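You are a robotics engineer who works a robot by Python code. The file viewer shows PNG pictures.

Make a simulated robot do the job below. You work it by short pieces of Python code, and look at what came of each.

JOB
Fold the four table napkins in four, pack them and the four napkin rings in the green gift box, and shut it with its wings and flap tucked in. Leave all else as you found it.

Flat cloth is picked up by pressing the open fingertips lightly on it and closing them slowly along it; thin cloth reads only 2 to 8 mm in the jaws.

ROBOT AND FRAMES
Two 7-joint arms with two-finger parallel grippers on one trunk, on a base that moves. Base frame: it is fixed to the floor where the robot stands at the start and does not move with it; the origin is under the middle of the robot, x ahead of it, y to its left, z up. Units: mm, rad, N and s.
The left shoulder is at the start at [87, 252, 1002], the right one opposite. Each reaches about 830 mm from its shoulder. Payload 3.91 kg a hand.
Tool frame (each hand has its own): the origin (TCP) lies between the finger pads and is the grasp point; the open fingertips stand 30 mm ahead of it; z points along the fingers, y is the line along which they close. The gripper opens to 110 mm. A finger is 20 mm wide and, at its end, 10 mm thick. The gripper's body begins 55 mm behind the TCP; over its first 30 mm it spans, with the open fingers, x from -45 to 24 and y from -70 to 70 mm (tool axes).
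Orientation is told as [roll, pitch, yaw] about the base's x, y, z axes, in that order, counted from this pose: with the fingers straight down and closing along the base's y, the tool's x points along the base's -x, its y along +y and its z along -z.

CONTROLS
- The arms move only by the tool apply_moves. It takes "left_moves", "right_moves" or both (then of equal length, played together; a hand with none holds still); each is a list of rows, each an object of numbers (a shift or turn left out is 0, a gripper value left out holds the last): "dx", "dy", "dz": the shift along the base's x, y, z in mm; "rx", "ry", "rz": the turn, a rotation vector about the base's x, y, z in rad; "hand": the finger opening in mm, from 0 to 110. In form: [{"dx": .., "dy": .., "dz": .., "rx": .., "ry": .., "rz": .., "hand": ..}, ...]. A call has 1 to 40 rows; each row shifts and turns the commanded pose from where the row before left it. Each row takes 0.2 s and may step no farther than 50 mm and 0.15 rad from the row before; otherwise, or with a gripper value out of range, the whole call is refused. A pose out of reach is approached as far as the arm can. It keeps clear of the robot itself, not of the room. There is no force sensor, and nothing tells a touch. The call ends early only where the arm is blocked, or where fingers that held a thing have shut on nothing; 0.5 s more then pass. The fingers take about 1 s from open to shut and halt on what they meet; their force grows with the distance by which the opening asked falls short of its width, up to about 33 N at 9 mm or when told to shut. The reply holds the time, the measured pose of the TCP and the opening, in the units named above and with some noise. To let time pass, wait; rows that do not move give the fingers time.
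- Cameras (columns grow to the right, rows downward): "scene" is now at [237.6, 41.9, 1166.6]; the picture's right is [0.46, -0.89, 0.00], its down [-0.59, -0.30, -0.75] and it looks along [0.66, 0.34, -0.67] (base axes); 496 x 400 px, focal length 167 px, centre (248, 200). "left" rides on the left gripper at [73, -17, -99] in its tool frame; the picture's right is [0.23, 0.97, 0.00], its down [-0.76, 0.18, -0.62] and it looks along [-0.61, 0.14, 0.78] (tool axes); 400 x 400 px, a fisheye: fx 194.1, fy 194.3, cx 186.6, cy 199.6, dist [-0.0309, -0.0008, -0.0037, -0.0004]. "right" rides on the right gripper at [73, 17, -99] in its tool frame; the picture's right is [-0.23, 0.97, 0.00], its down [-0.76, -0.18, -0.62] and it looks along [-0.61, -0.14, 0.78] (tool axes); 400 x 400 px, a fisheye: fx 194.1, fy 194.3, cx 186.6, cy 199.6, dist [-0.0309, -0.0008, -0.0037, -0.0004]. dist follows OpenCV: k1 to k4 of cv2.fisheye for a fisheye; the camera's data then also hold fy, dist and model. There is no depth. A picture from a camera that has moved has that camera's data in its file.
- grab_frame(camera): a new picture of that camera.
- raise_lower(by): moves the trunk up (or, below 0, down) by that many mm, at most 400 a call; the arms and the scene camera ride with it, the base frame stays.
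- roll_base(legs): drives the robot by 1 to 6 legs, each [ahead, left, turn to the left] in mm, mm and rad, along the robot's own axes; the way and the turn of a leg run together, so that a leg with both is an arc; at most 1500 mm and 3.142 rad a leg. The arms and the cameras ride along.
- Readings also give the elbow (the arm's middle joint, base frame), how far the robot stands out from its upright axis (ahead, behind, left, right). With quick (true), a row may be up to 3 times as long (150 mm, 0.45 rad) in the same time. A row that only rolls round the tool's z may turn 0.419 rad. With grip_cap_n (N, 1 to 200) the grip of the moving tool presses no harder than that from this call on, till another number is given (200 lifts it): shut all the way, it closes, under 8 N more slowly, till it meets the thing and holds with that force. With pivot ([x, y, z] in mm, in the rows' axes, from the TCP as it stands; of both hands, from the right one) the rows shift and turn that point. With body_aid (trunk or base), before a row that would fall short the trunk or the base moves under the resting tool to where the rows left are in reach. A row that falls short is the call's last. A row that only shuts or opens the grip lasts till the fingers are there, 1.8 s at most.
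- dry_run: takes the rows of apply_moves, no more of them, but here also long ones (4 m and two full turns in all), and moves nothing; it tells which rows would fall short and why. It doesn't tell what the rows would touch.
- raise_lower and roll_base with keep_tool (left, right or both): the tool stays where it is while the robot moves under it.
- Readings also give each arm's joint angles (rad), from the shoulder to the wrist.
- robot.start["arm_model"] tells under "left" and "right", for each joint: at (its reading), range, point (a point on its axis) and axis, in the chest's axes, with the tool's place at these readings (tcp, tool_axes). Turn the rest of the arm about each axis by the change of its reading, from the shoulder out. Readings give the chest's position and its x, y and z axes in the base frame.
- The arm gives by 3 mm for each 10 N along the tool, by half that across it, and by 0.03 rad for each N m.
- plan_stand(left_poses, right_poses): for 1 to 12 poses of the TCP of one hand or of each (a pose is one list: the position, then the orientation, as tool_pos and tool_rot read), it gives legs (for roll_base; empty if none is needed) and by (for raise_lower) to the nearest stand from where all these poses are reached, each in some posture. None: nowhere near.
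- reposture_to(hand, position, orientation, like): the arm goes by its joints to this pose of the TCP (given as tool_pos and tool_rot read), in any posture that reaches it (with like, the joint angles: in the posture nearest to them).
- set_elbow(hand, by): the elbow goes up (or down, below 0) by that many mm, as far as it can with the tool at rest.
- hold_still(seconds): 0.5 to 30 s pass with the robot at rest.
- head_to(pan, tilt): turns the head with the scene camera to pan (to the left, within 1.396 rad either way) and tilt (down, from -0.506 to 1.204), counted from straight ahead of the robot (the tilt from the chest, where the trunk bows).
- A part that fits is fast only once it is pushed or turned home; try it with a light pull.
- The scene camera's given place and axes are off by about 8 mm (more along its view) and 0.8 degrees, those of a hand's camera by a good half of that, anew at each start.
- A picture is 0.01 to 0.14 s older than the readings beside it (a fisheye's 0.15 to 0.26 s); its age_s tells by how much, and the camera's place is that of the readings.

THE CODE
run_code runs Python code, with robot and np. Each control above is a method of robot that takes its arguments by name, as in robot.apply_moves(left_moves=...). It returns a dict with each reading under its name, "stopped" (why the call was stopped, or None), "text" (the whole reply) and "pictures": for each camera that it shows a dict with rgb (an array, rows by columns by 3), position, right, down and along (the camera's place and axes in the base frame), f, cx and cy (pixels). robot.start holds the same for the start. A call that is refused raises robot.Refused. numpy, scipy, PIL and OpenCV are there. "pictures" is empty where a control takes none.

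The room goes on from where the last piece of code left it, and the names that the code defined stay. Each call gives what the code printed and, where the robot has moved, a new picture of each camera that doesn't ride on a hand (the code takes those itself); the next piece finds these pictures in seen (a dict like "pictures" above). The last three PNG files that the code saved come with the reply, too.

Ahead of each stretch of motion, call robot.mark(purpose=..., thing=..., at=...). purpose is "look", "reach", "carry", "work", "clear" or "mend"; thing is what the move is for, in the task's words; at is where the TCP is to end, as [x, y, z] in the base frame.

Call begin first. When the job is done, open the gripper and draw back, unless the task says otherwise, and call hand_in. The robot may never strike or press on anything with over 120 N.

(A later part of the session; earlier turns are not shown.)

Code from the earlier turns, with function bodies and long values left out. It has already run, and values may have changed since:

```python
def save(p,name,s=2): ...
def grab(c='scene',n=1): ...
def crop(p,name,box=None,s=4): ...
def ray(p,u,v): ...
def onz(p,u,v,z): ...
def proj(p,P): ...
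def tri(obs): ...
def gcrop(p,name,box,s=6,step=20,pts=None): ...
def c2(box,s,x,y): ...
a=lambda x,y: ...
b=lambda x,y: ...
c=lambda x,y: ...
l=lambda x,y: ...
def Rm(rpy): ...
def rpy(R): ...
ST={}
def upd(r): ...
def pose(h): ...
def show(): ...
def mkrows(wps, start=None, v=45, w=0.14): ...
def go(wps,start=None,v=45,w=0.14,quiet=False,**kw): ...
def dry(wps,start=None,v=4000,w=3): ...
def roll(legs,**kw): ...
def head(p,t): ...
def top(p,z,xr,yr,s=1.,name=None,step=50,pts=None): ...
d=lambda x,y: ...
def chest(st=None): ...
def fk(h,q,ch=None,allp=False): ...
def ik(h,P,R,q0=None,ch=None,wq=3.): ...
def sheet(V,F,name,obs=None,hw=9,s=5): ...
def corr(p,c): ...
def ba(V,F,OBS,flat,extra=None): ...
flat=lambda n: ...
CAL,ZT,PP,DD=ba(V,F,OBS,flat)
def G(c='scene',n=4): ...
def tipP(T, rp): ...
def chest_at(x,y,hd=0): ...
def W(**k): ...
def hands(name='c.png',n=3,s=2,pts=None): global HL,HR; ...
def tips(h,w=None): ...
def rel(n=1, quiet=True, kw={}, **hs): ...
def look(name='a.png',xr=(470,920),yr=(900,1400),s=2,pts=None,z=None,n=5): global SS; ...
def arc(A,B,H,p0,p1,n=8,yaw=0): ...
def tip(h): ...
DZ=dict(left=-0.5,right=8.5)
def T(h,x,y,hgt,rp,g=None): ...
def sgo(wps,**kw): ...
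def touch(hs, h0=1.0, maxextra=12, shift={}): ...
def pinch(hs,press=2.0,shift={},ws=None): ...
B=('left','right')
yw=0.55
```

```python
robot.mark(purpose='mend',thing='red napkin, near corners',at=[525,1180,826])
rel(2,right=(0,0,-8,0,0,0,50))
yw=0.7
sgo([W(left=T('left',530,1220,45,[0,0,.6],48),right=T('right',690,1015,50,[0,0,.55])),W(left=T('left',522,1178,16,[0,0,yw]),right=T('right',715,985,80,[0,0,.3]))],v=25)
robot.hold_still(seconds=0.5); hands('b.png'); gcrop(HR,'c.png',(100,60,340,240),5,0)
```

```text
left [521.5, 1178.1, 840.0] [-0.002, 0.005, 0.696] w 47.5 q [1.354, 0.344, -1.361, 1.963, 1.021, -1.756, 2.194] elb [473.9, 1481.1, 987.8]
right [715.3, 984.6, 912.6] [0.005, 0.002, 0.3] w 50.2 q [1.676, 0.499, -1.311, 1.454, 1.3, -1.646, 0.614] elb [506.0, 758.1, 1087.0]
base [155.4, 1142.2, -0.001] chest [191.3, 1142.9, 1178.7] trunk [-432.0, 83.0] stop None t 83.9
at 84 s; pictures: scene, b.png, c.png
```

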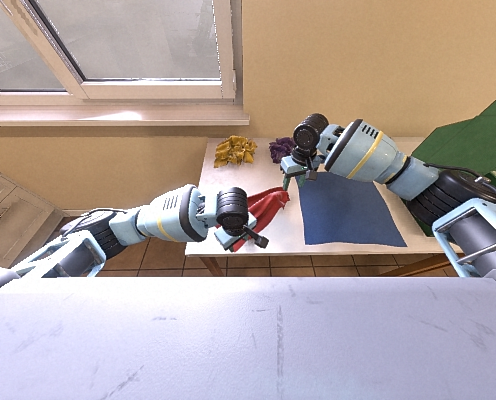

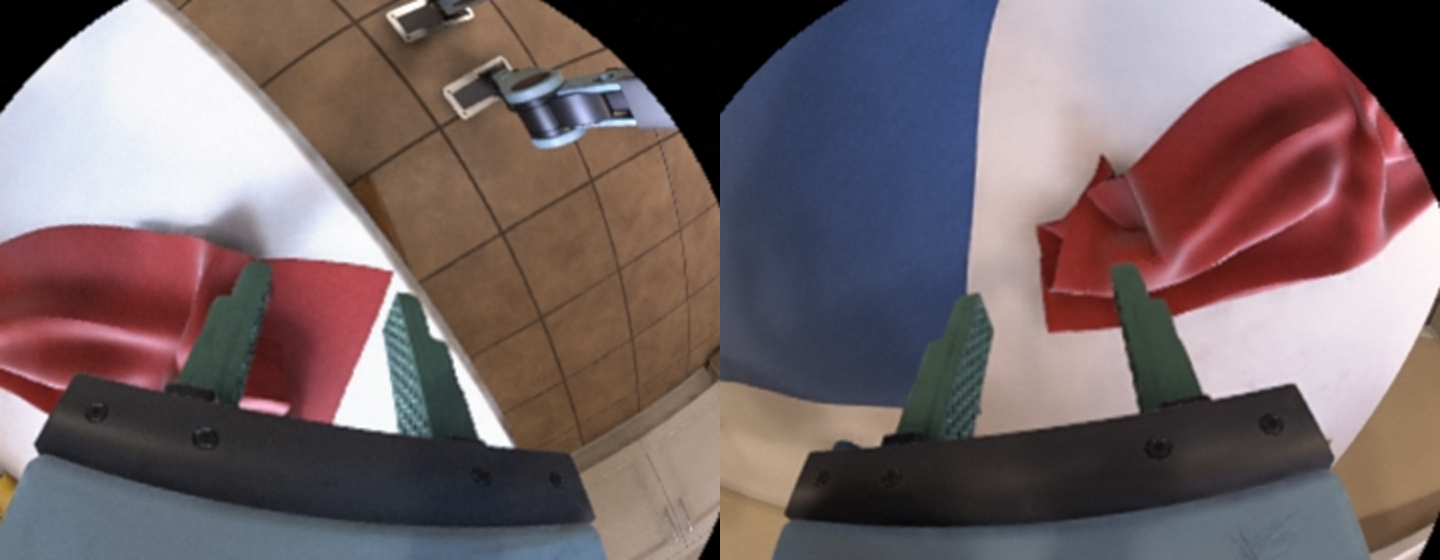

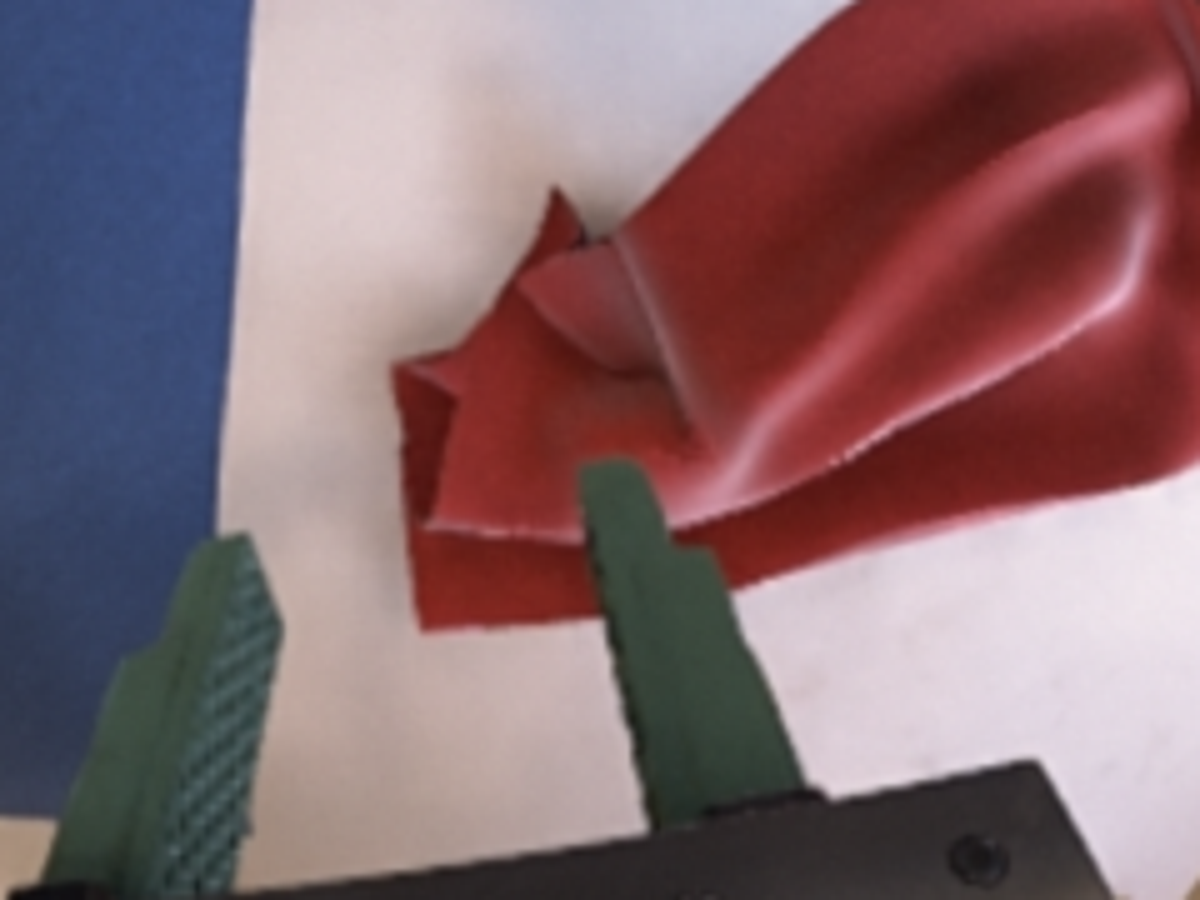

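```python
look('a.png',xr=(580,800),yr=(920,1140),s=4)
top(HR,ZT+8,(600,800),(930,1130),5,'b.png',step=20)
top(HL,ZT+2,(470,620),(1100,1270),5,'c.png',step=20)
for z in(0,10,20): print(z,onz(HR,210.5,97.5,ZT+z+DZ['right']))
```

```text
0 [ 666.37186645 1006.28104928  802.1449235 ]
10 [ 665.06280466 1005.01941568  812.1449235 ]
20 [ 663.75374287 1003.75778208  822.1449235 ]
at 84 s; pictures: a.png, b.png, c.png
```

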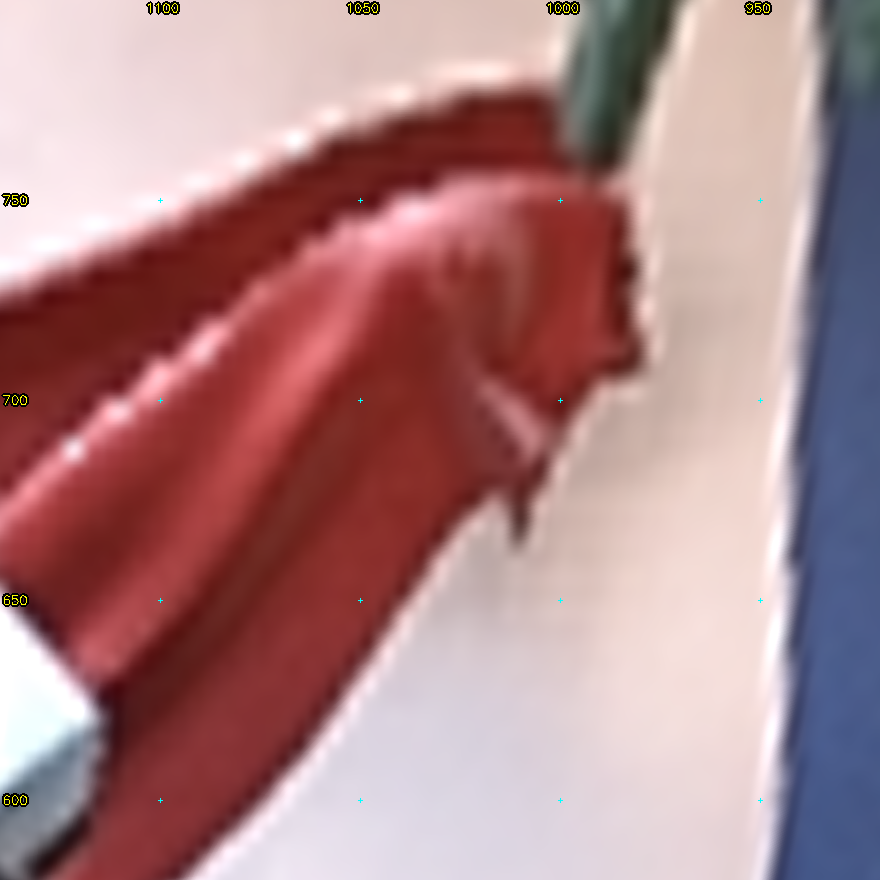

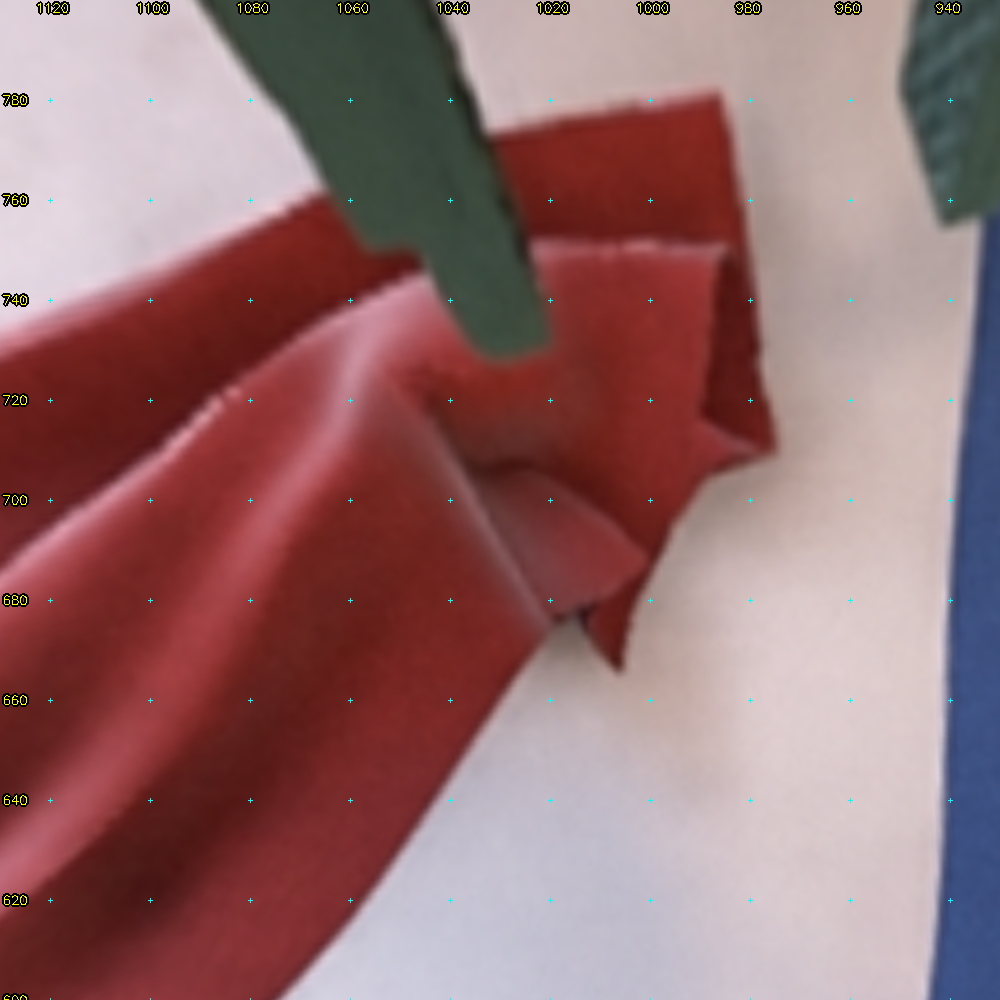

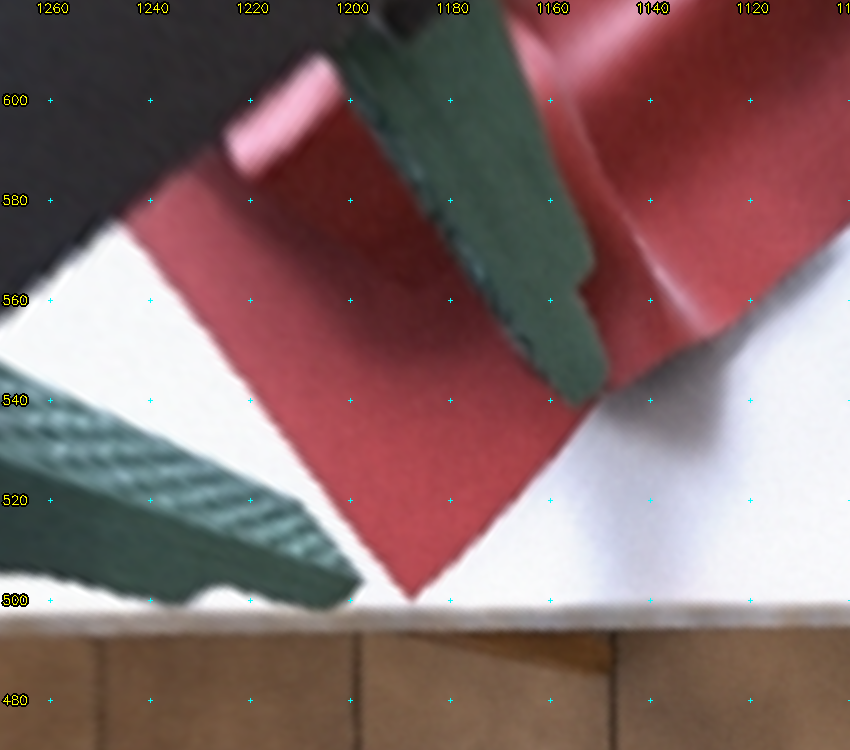

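```python
sgo([W(left=T('left',515,1181,14,[0,0,.7],44),right=T('right',685,1000,45,[0,0,.3],30)),W(right=T('right',670,1008,14,[0,0,.3]))],v=25,quiet=True)
touch(B,1.0); hands('a.png')
pinch(['left'],press=2.5,shift=dict(left=(12,-14)))
pinch(['right'],press=1.5)
sgo([W(left=T('left',530,1185,25,[0,0,.6]),right=T('right',700,1010,70,[0,0,.3]))],v=25)
robot.hold_still(seconds=0.5); hands('b.png')
```

```text
lag {'left': np.float64(3.3), 'right': np.float64(5.0)} tip h {'left': np.float64(1.8), 'right': np.float64(11.0)} extra 0
w {'left': 2.3} None
w {'right': 1.5} None
left [529.7, 1184.8, 847.1] [-0.002, 0.002, 0.606] w 2.3 q [1.372, 0.361, -1.351, 1.96, 1.04, -1.758, 2.086] elb [476.0, 1486.1, 995.1]
right [700.1, 1010.2, 901.2] [0.0, 0.007, 0.298] w 1.5 q [1.66, 0.463, -1.342, 1.487, 1.288, -1.634, 0.689] elb [508.0, 770.1, 1082.0]
base [155.4, 1142.2, -0.001] chest [191.0, 1142.9, 1179.6] trunk [-432.0, 83.0] stop None t 91.6
at 92 s; pictures: scene, a.png, b.png
```

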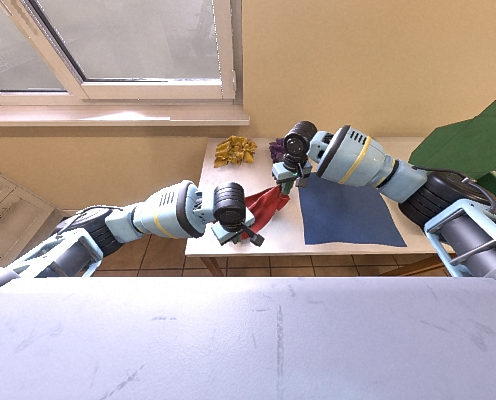

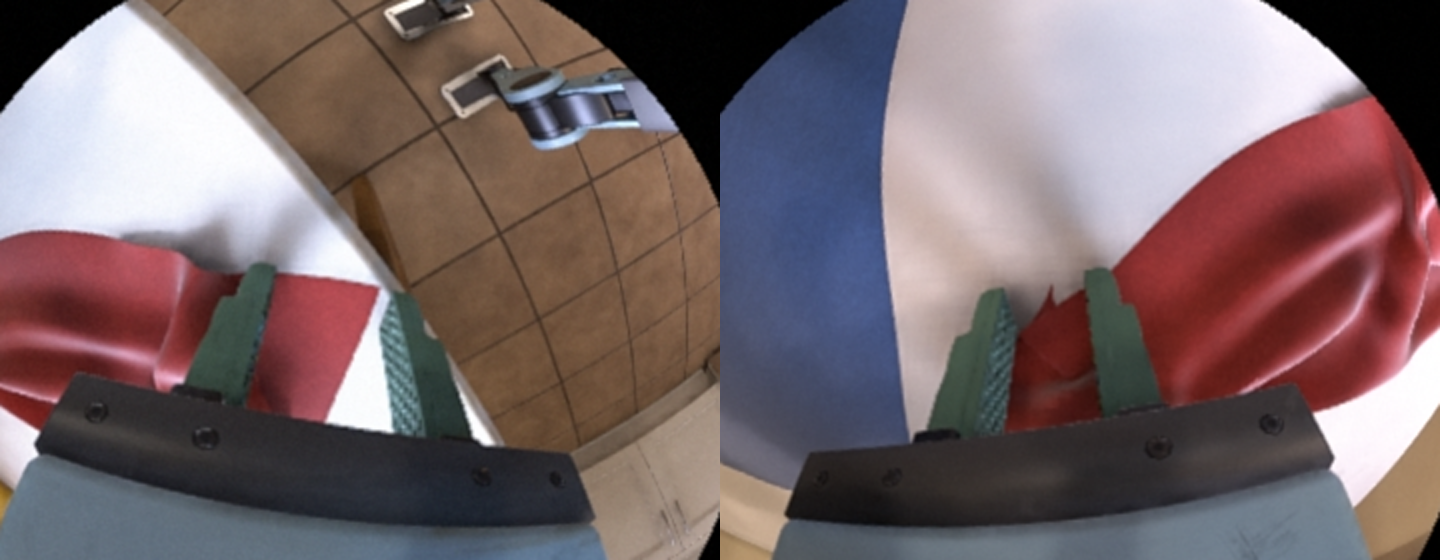

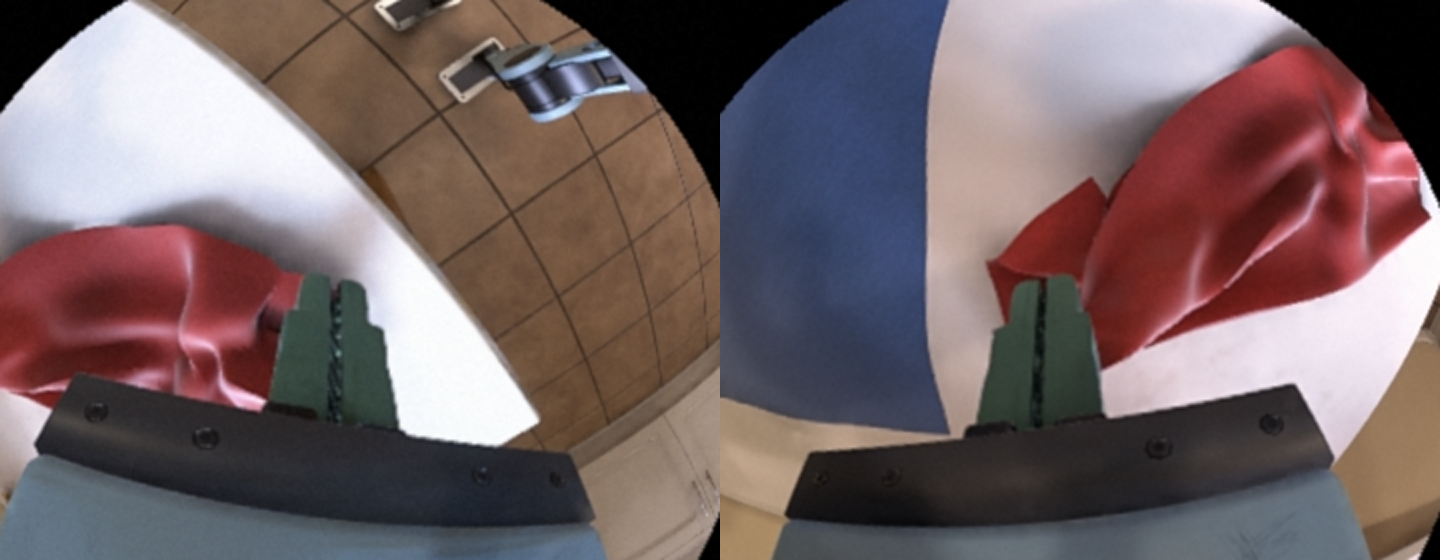

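```python
sgo([W(left=T('left',530,1215,25,[0,0,.5]),right=T('right',760,1020,130,[0,-.1,.3])),W(left=T('left',530,1275,20,[0,0,.3]),right=T('right',830,1015,30,[0,-.2,.3]))],v=30)
robot.hold_still(seconds=0.5); hands('b.png'); look('a.png',xr=(450,900),s=2)
```

```text
left [530.2, 1275.9, 844.1] [0.003, -0.004, 0.299] w 2.3 q [1.395, 0.644, -1.367, 2.108, 1.091, -1.669, 1.688] elb [447.9, 1572.1, 1019.0]
right [824.2, 1012.7, 860.5] [-0.004, -0.204, 0.307] w 1.5 q [1.663, 0.248, -1.333, 0.92, 1.161, -1.318, 0.354] elb [526.9, 838.9, 1076.0]
base [155.5, 1142.2, -0.001] chest [191.2, 1142.9, 1178.6] trunk [-432.0, 83.0] stop None t 94.3
at 95 s; pictures: scene, b.png, a.png
```

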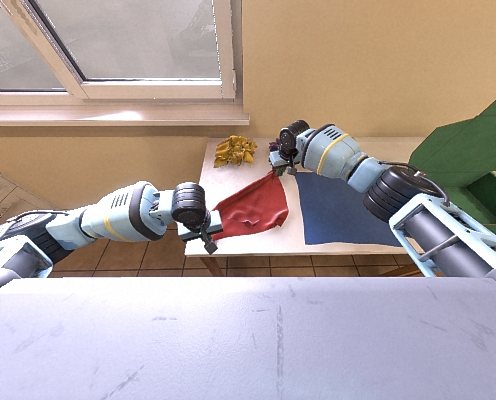

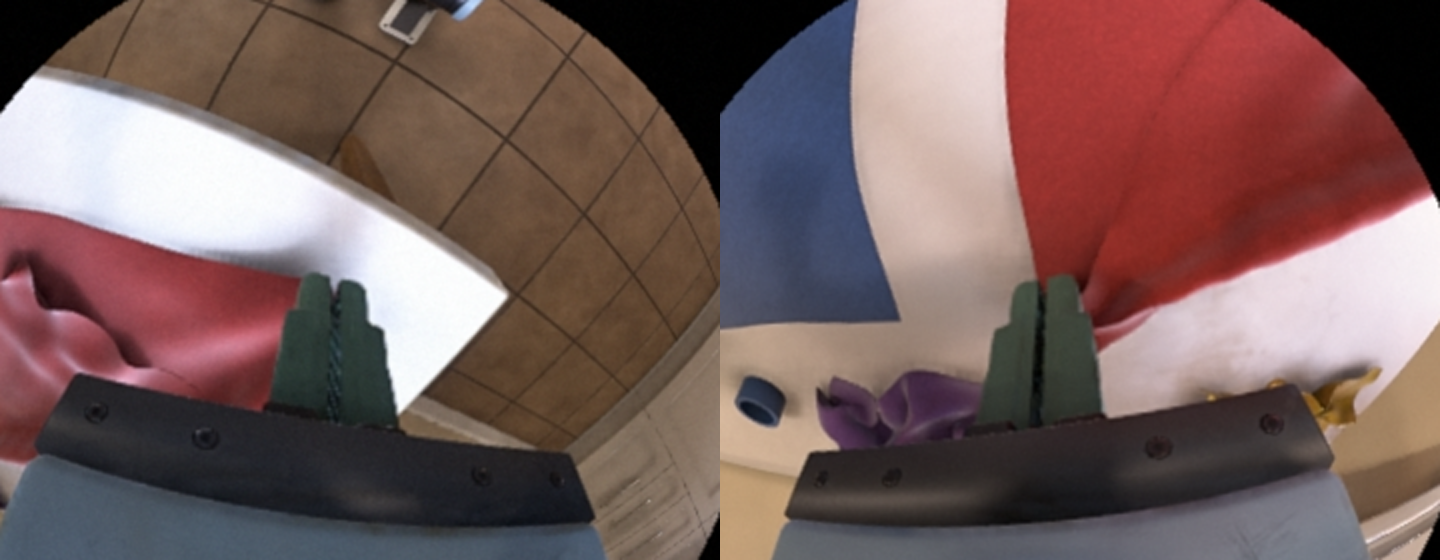

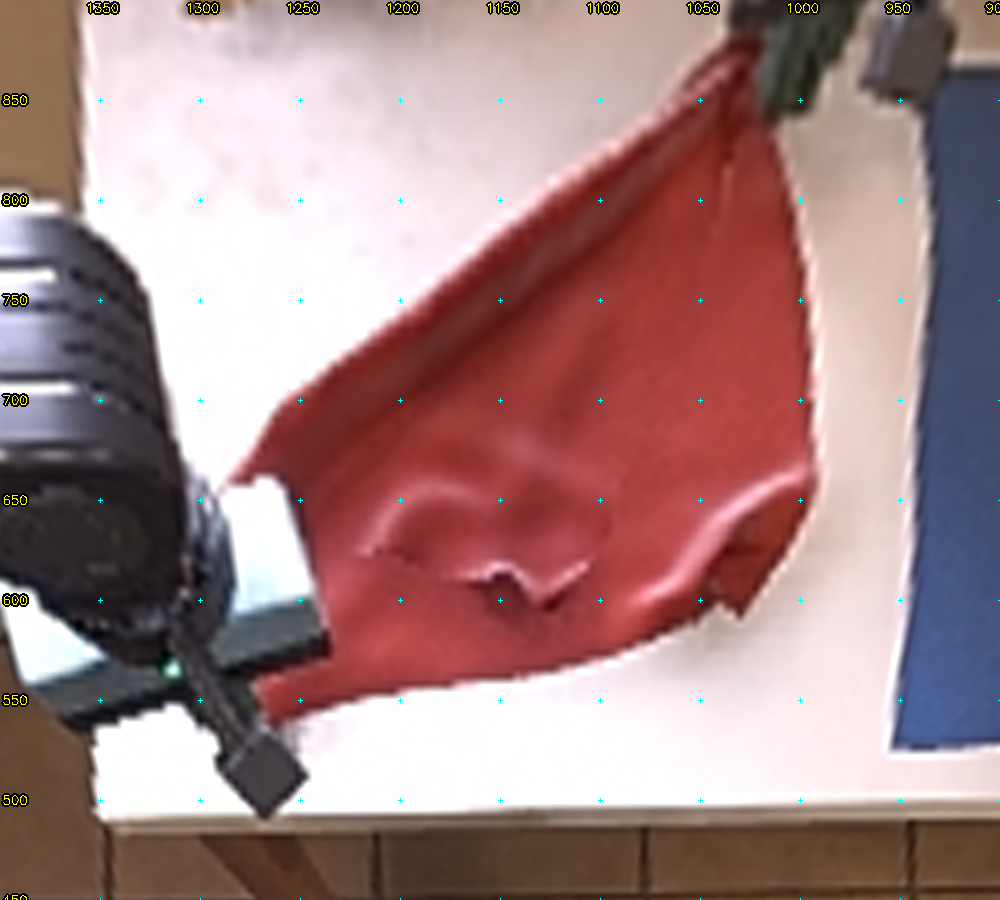

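```python
rel(2,right=(0,0,-15,0,0,0,45))
sgo([W(right=T('right',800,1005,65,[0,-.1,.2])),W(right=T('right',640,1010,60,[0,0,.0]))],v=40)
robot.hold_still(seconds=0.5); hands('b.png'); top(HR,ZT+DZ['right']+3,(540,700),(950,1130),5,'c.png',step=20)
```

```text
left [530.3, 1275.6, 843.8] [0.003, -0.002, 0.3] w 2.3 q [1.389, 0.642, -1.368, 2.105, 1.087, -1.665, 1.688] elb [448.2, 1572.0, 1020.1]
right [639.9, 1009.9, 892.0] [-0.002, 0.002, -0.002] w 44.8 q [1.571, 0.553, -1.312, 1.759, 1.241, -1.67, 1.15] elb [487.9, 742.1, 1062.0]
base [155.5, 1142.2, -0.001] chest [191.3, 1142.9, 1179.8] trunk [-432.0, 83.0] stop None t 97.5
at 98 s; pictures: scene, b.png, c.png
```

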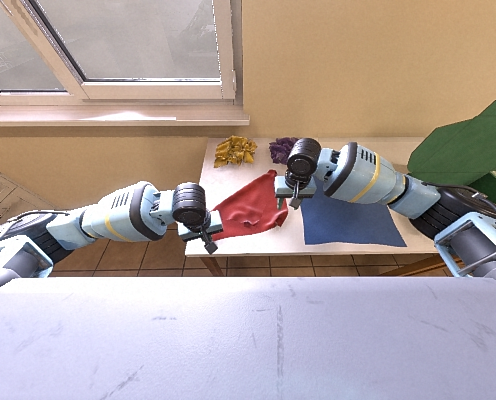

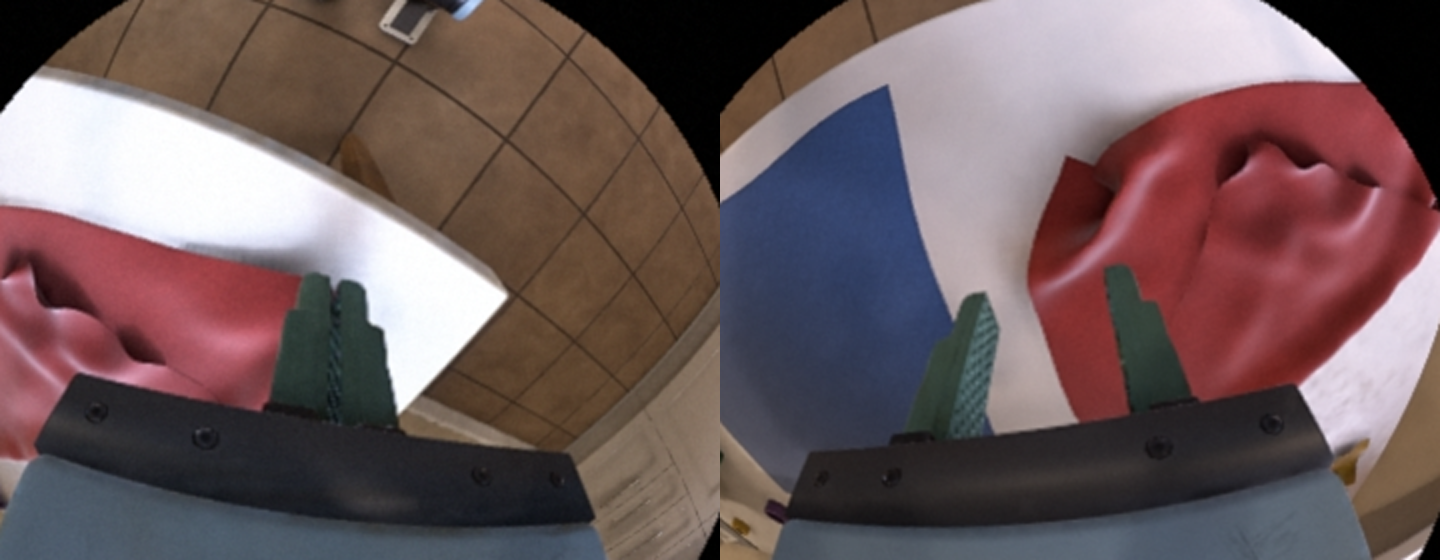

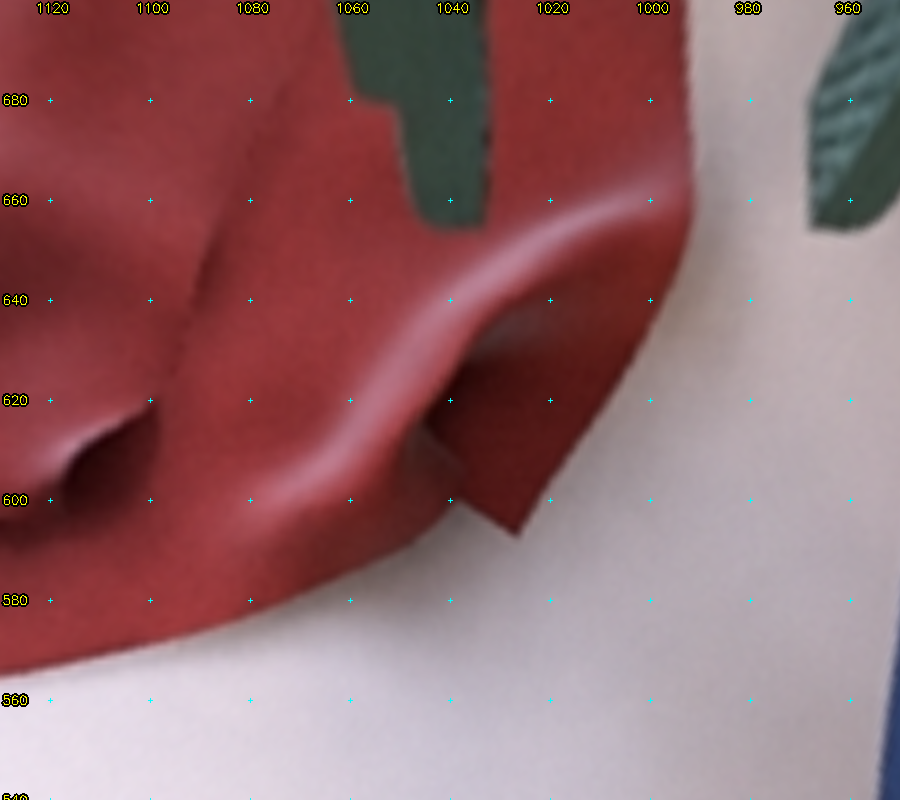

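```python
DZ['right']=8.5
sgo([W(right=T('right',603,1024,14,[0,0,1.0],38))],v=25,quiet=True)
touch(['right'],1.0); pinch(['right'],press=2.5,shift=dict(right=(12,-7)))
if ST['right_grip_width']>0.8:
    sgo([W(left=T('left',560,1280,80,[0,-.1,.2]),right=T('right',600,1020,80,[0,-.1,.7])),
         W(left=T('left',700,1285,250,[0,-.4,0]),right=T('right',700,1015,250,[0,-.4,.3])),
         W(left=T('left',760,1287,375,[0,-.6,0]),right=T('right',760,1012,375,[0,-.6,.2]))],v=40)
robot.hold_still(seconds=1); hands('b.png'); SS=G(); gcrop(SS,'a.png',(130,60,370,280),5,0)
```

```text
lag {'right': np.float64(2.1)} tip h {'right': np.float64(9.6)} extra 0
w {'right': 0.0} None
at 104 s; pictures: scene, b.png, a.png
```

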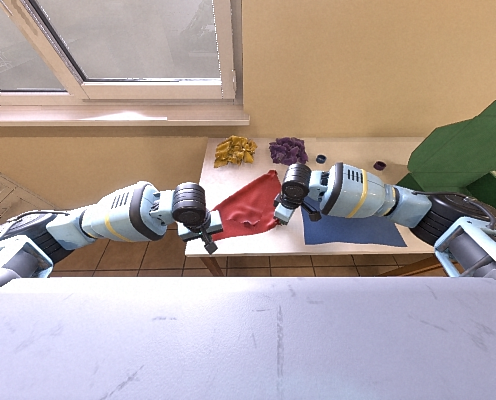

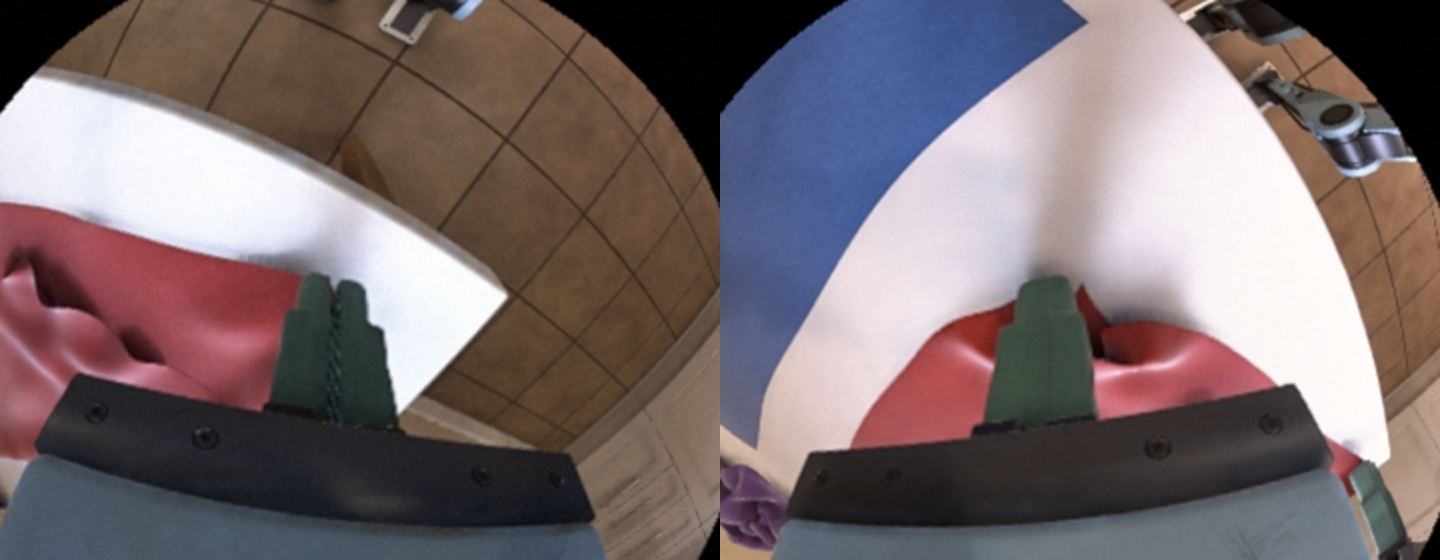

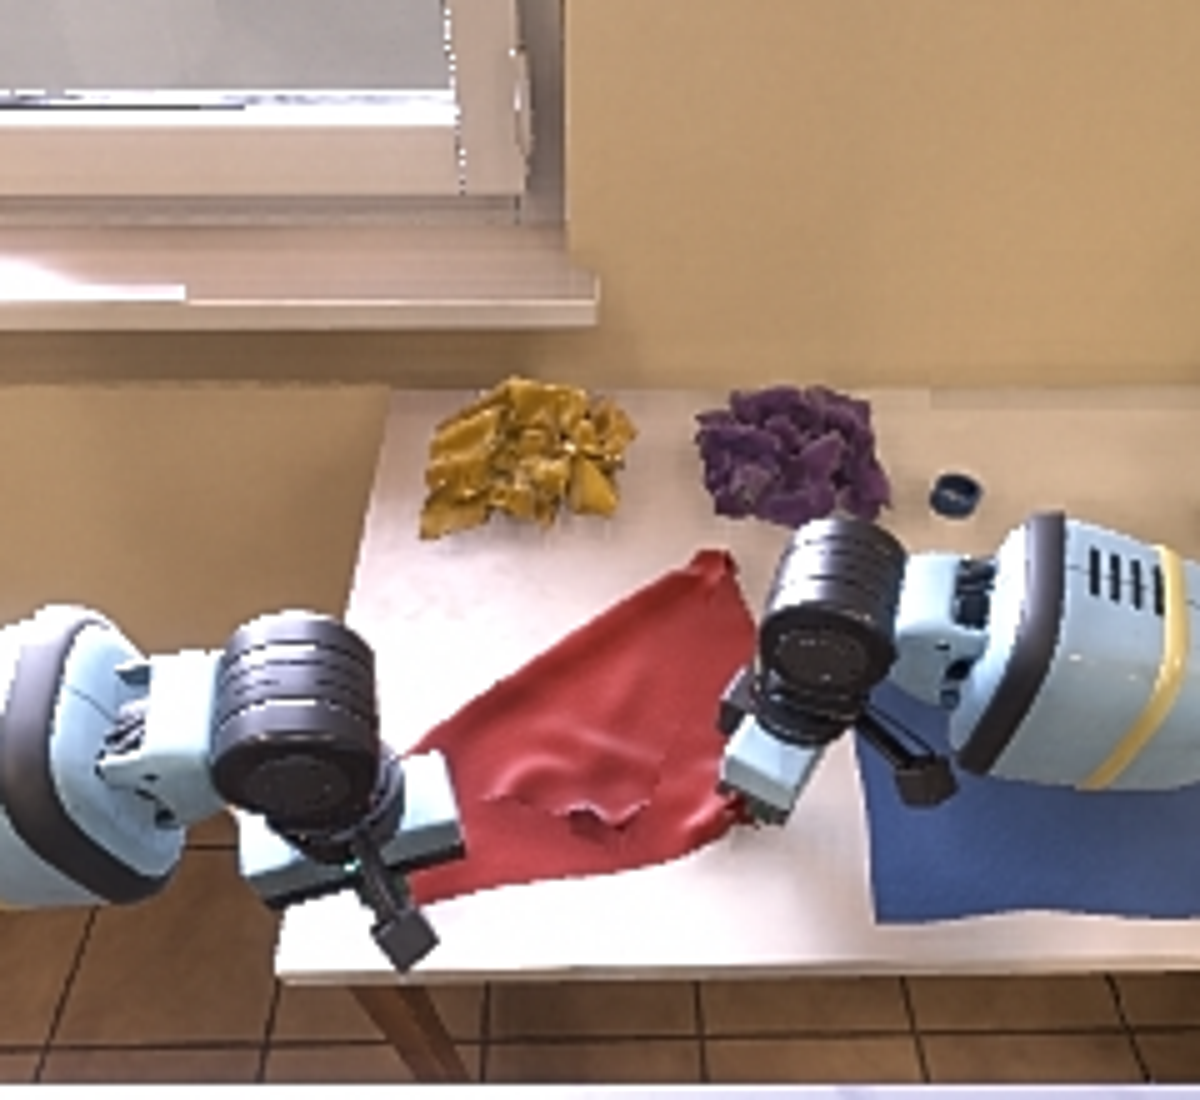

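```python
sgo([W(right=T('right',620,1018,12,[0,0,1.05])),W(right=T('right',626,1019,14,[0,0,1.15],54))],v=25,quiet=True)
touch(['right'],1.0); hands('c.png'); pinch(['right'],press=3,shift=dict(right=(9,-4)))
if ST['right_grip_width']>0.8:
    sgo([W(left=T('left',560,1280,80,[0,-.1,.2]),right=T('right',620,1025,80,[0,-.1,.7])),
         W(left=T('left',700,1282,250,[0,-.4,0]),right=T('right',700,1018,250,[0,-.4,.3])),
         W(left=T('left',760,1285,375,[0,-.6,0]),right=T('right',760,1015,375,[0,-.6,.2]))],v=40)
robot.hold_still(seconds=1); hands('b.png'); SS=G(); gcrop(SS,'a.png',(130,60,370,280),5,0)
```

```text
lag {'right': np.float64(2.7)} tip h {'right': np.float64(10.2)} extra 0
w {'right': 1.9} None
left [743.3, 1284.6, 1193.9] [0.005, -0.602, -0.003] w 2.3 q [2.054, 0.487, -1.126, 1.658, 1.121, -1.773, 1.014] elb [513.0, 1528.0, 1208.0]
right [743.1, 1011.7, 1200.4] [-0.002, -0.593, 0.206] w 1.9 q [2.047, 0.511, -1.093, 1.655, 1.196, -1.703, 0.829] elb [513.0, 753.1, 1207.1]
base [155.4, 1142.2, -0.001] chest [191.1, 1143.1, 1179.3] trunk [-432.0, 83.0] stop None t 121.8
at 125 s; pictures: scene, c.png, b.png, a.png
```

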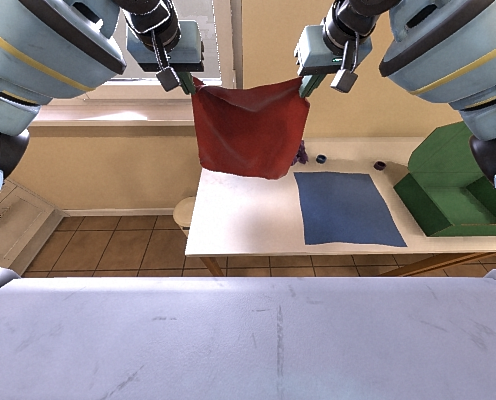

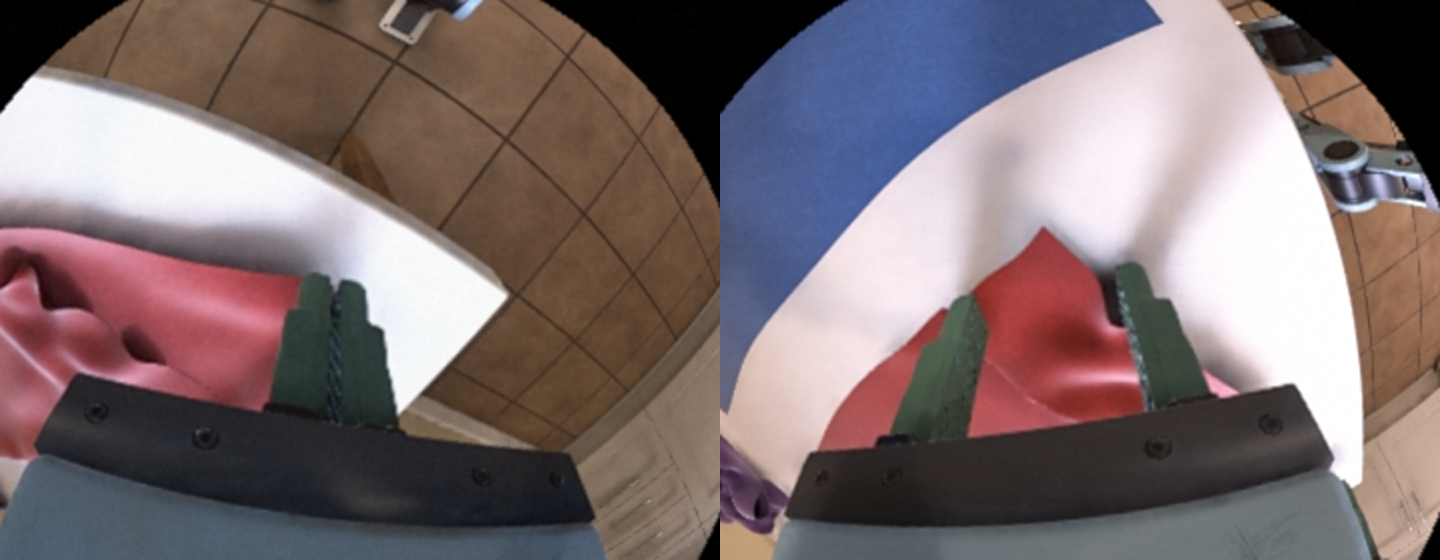

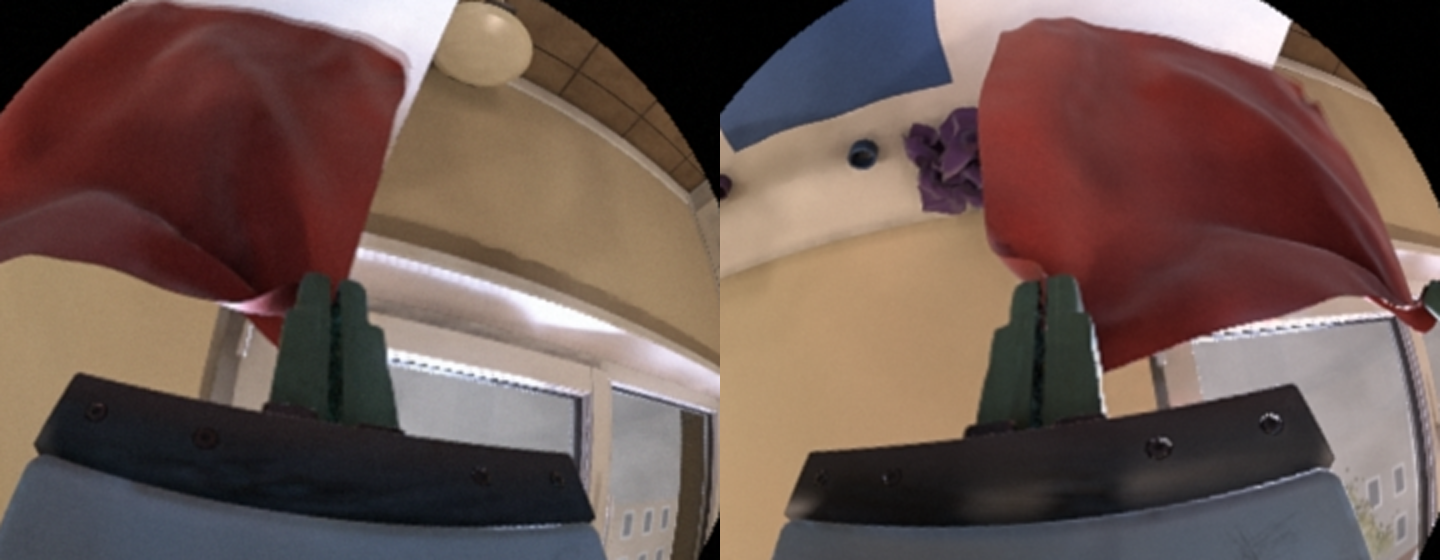

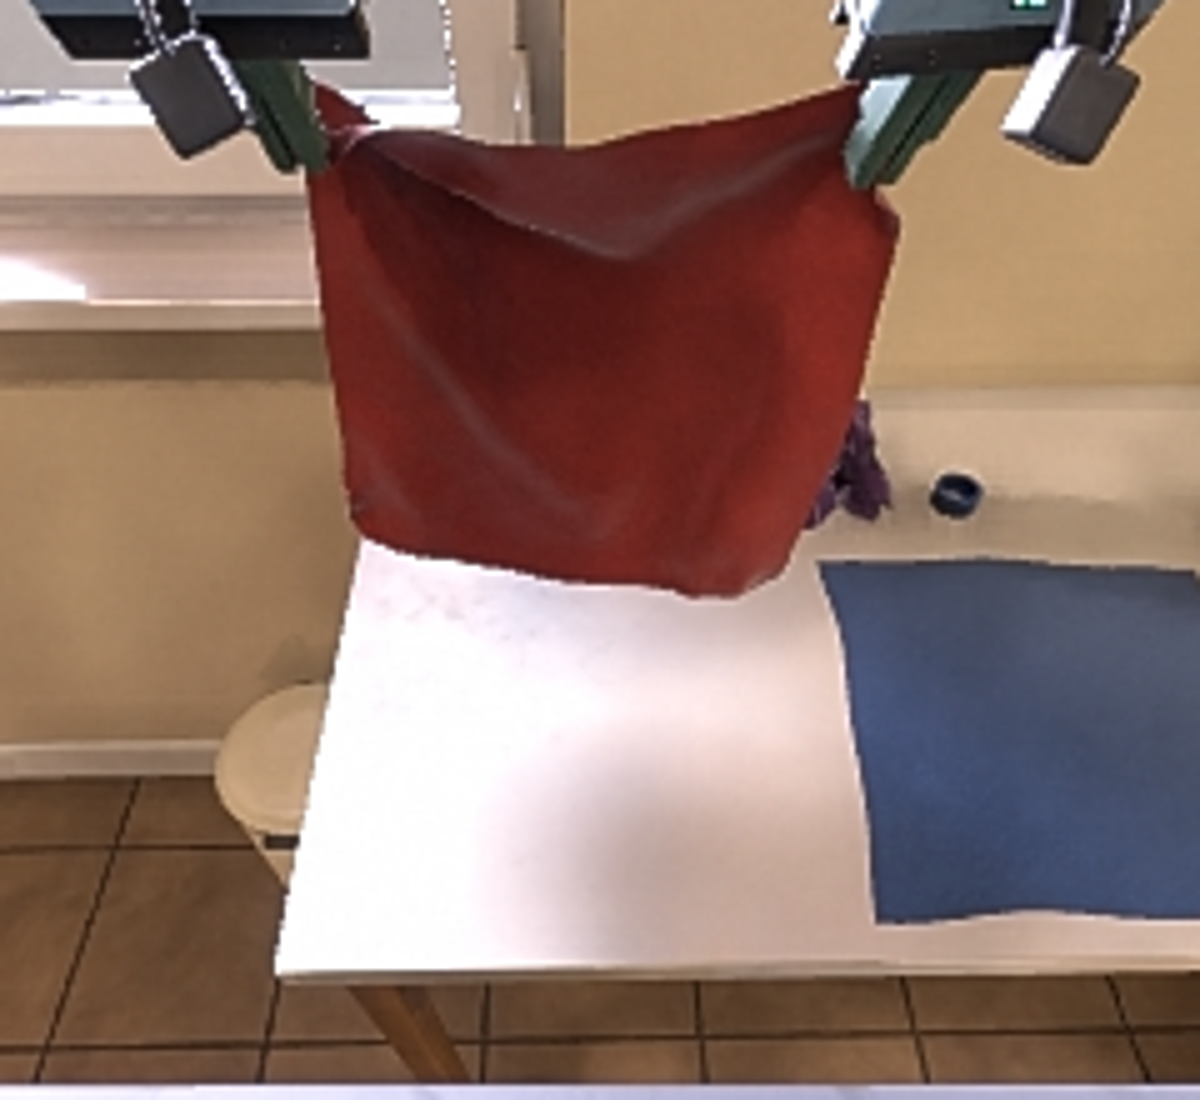

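```python
print(tri([(SS,202,167),(HL,221.5,52)]), tri([(SS,277,179.5),(HR,180,29)]))
rel(2,False,left=(10,8,0),right=(10,-10,0))
robot.hold_still(seconds=1); hands('b.png'); SS=G(); gcrop(SS,'a.png',(170,60,330,200),7,10)
```

```text
(array([ 797.68497039, 1320.94870634,  889.31091391]), [array([ 0.5, -0.2]), array([ 1.1, -0. ])]) (array([ 762.53860521, 1036.67037987,  860.84366379]), [array([-1. , -0.6]), array([-2.1, -1. ])])
left [753.5, 1290.2, 1194.4] [0.0, -0.602, -0.007] w 2.3 q [2.051, 0.49, -1.122, 1.625, 1.117, -1.751, 0.976] elb [512.0, 1529.1, 1207.1]
right [752.9, 1003.4, 1199.6] [0.002, -0.594, 0.211] w 1.9 q [2.042, 0.52, -1.089, 1.623, 1.196, -1.682, 0.785] elb [512.0, 750.0, 1204.9]
base [155.4, 1142.2, -0.001] chest [191.3, 1143.1, 1179.3] trunk [-432.0, 83.0] stop None t 125.7
at 128 s; pictures: scene, b.png, a.png
```

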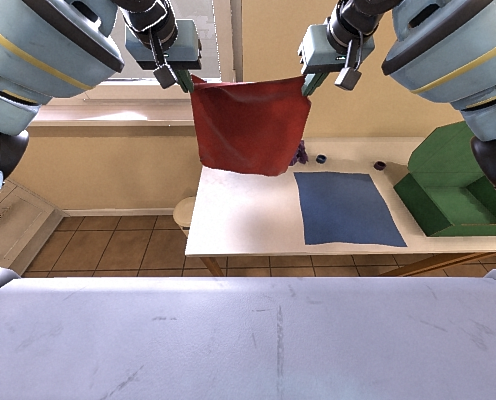

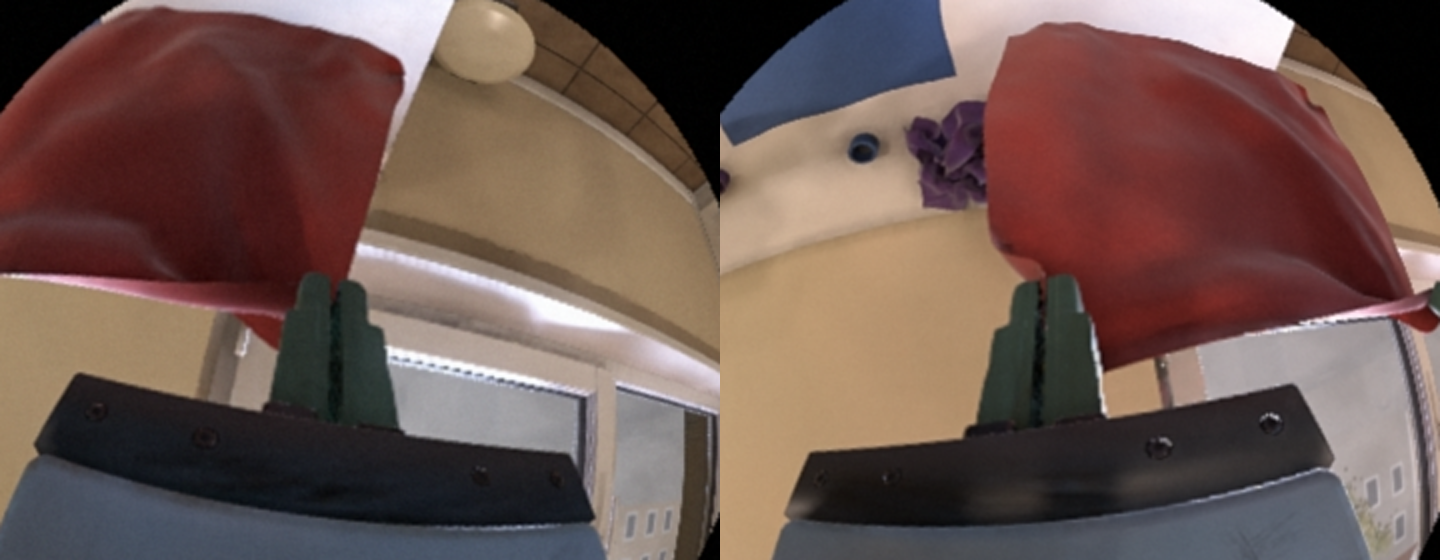

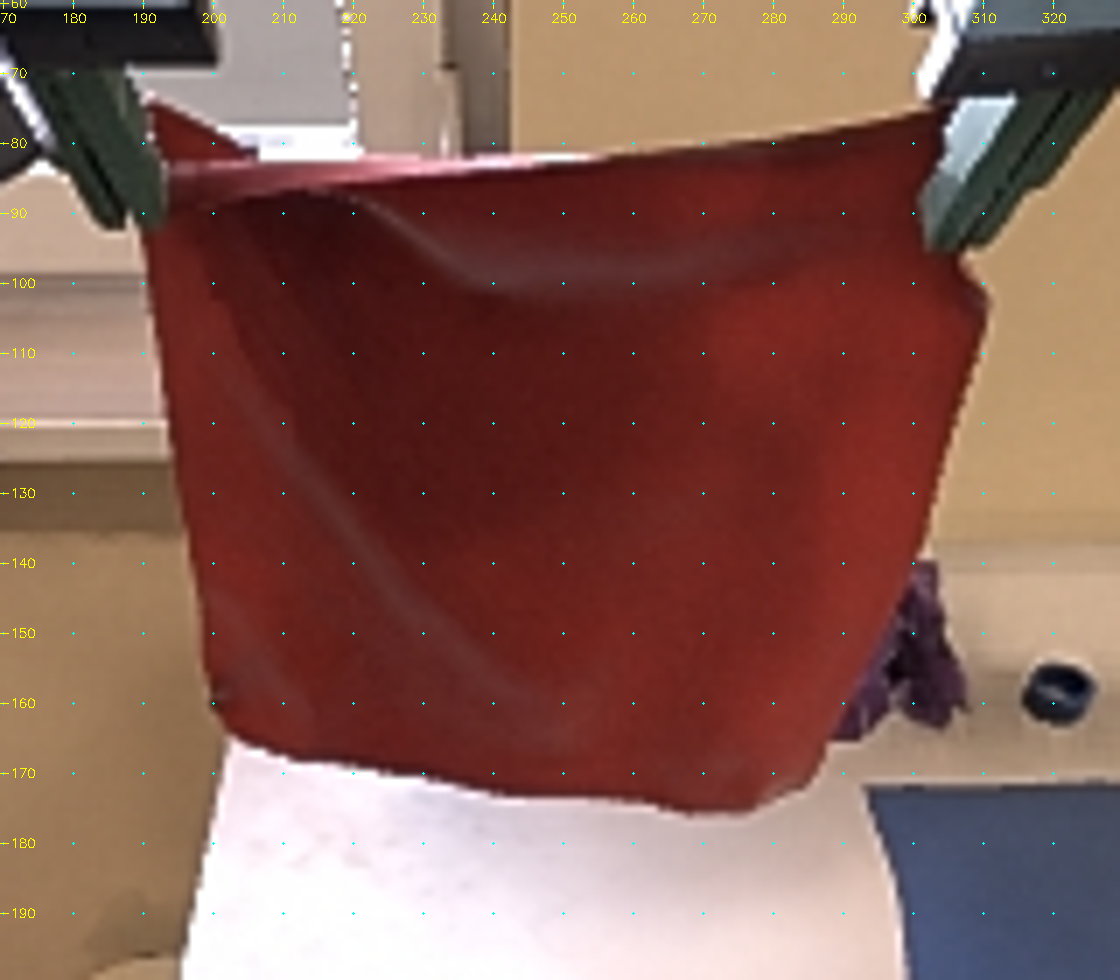

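```python
robot.mark(purpose='work',thing='red napkin, first fold',at=[660,1290,830])
yl,yr_=1290,1003
def both(x,h,p,yl=1290,yr=1003,dx=0,dh=0,wl=0,wr=.2,**k): return W(left=T('left',x,yl,h,[0,p,wl]),right=T('right',x+dx,yr,h+dh,[0,p,wr]),**k)
sgo([both(590,345,-.35,v=30),both(590,345,-.35,n=3),both(625,290,-.3,v=25),both(730,225,-.3,v=30),both(850,165,-.35,v=30)])
robot.hold_still(seconds=.5); hands('b.png'); look('a.png',xr=(500,950),s=2)
```

```text
left [839.7, 1289.6, 988.9] [-0.011, -0.345, 0.004] w 2.3 q [1.943, 0.346, -1.513, 1.108, 1.286, -1.34, 0.784] elb [531.0, 1480.9, 1161.1]
right [839.5, 1001.8, 997.3] [0.005, -0.349, 0.199] w 1.9 q [1.93, 0.37, -1.461, 1.126, 1.307, -1.337, 0.571] elb [531.9, 800.0, 1159.2]
base [155.5, 1142.2, -0.001] chest [191.5, 1143.2, 1178.9] trunk [-432.0, 83.0] stop None t 132.5
at 133 s; pictures: scene, b.png, a.png
```

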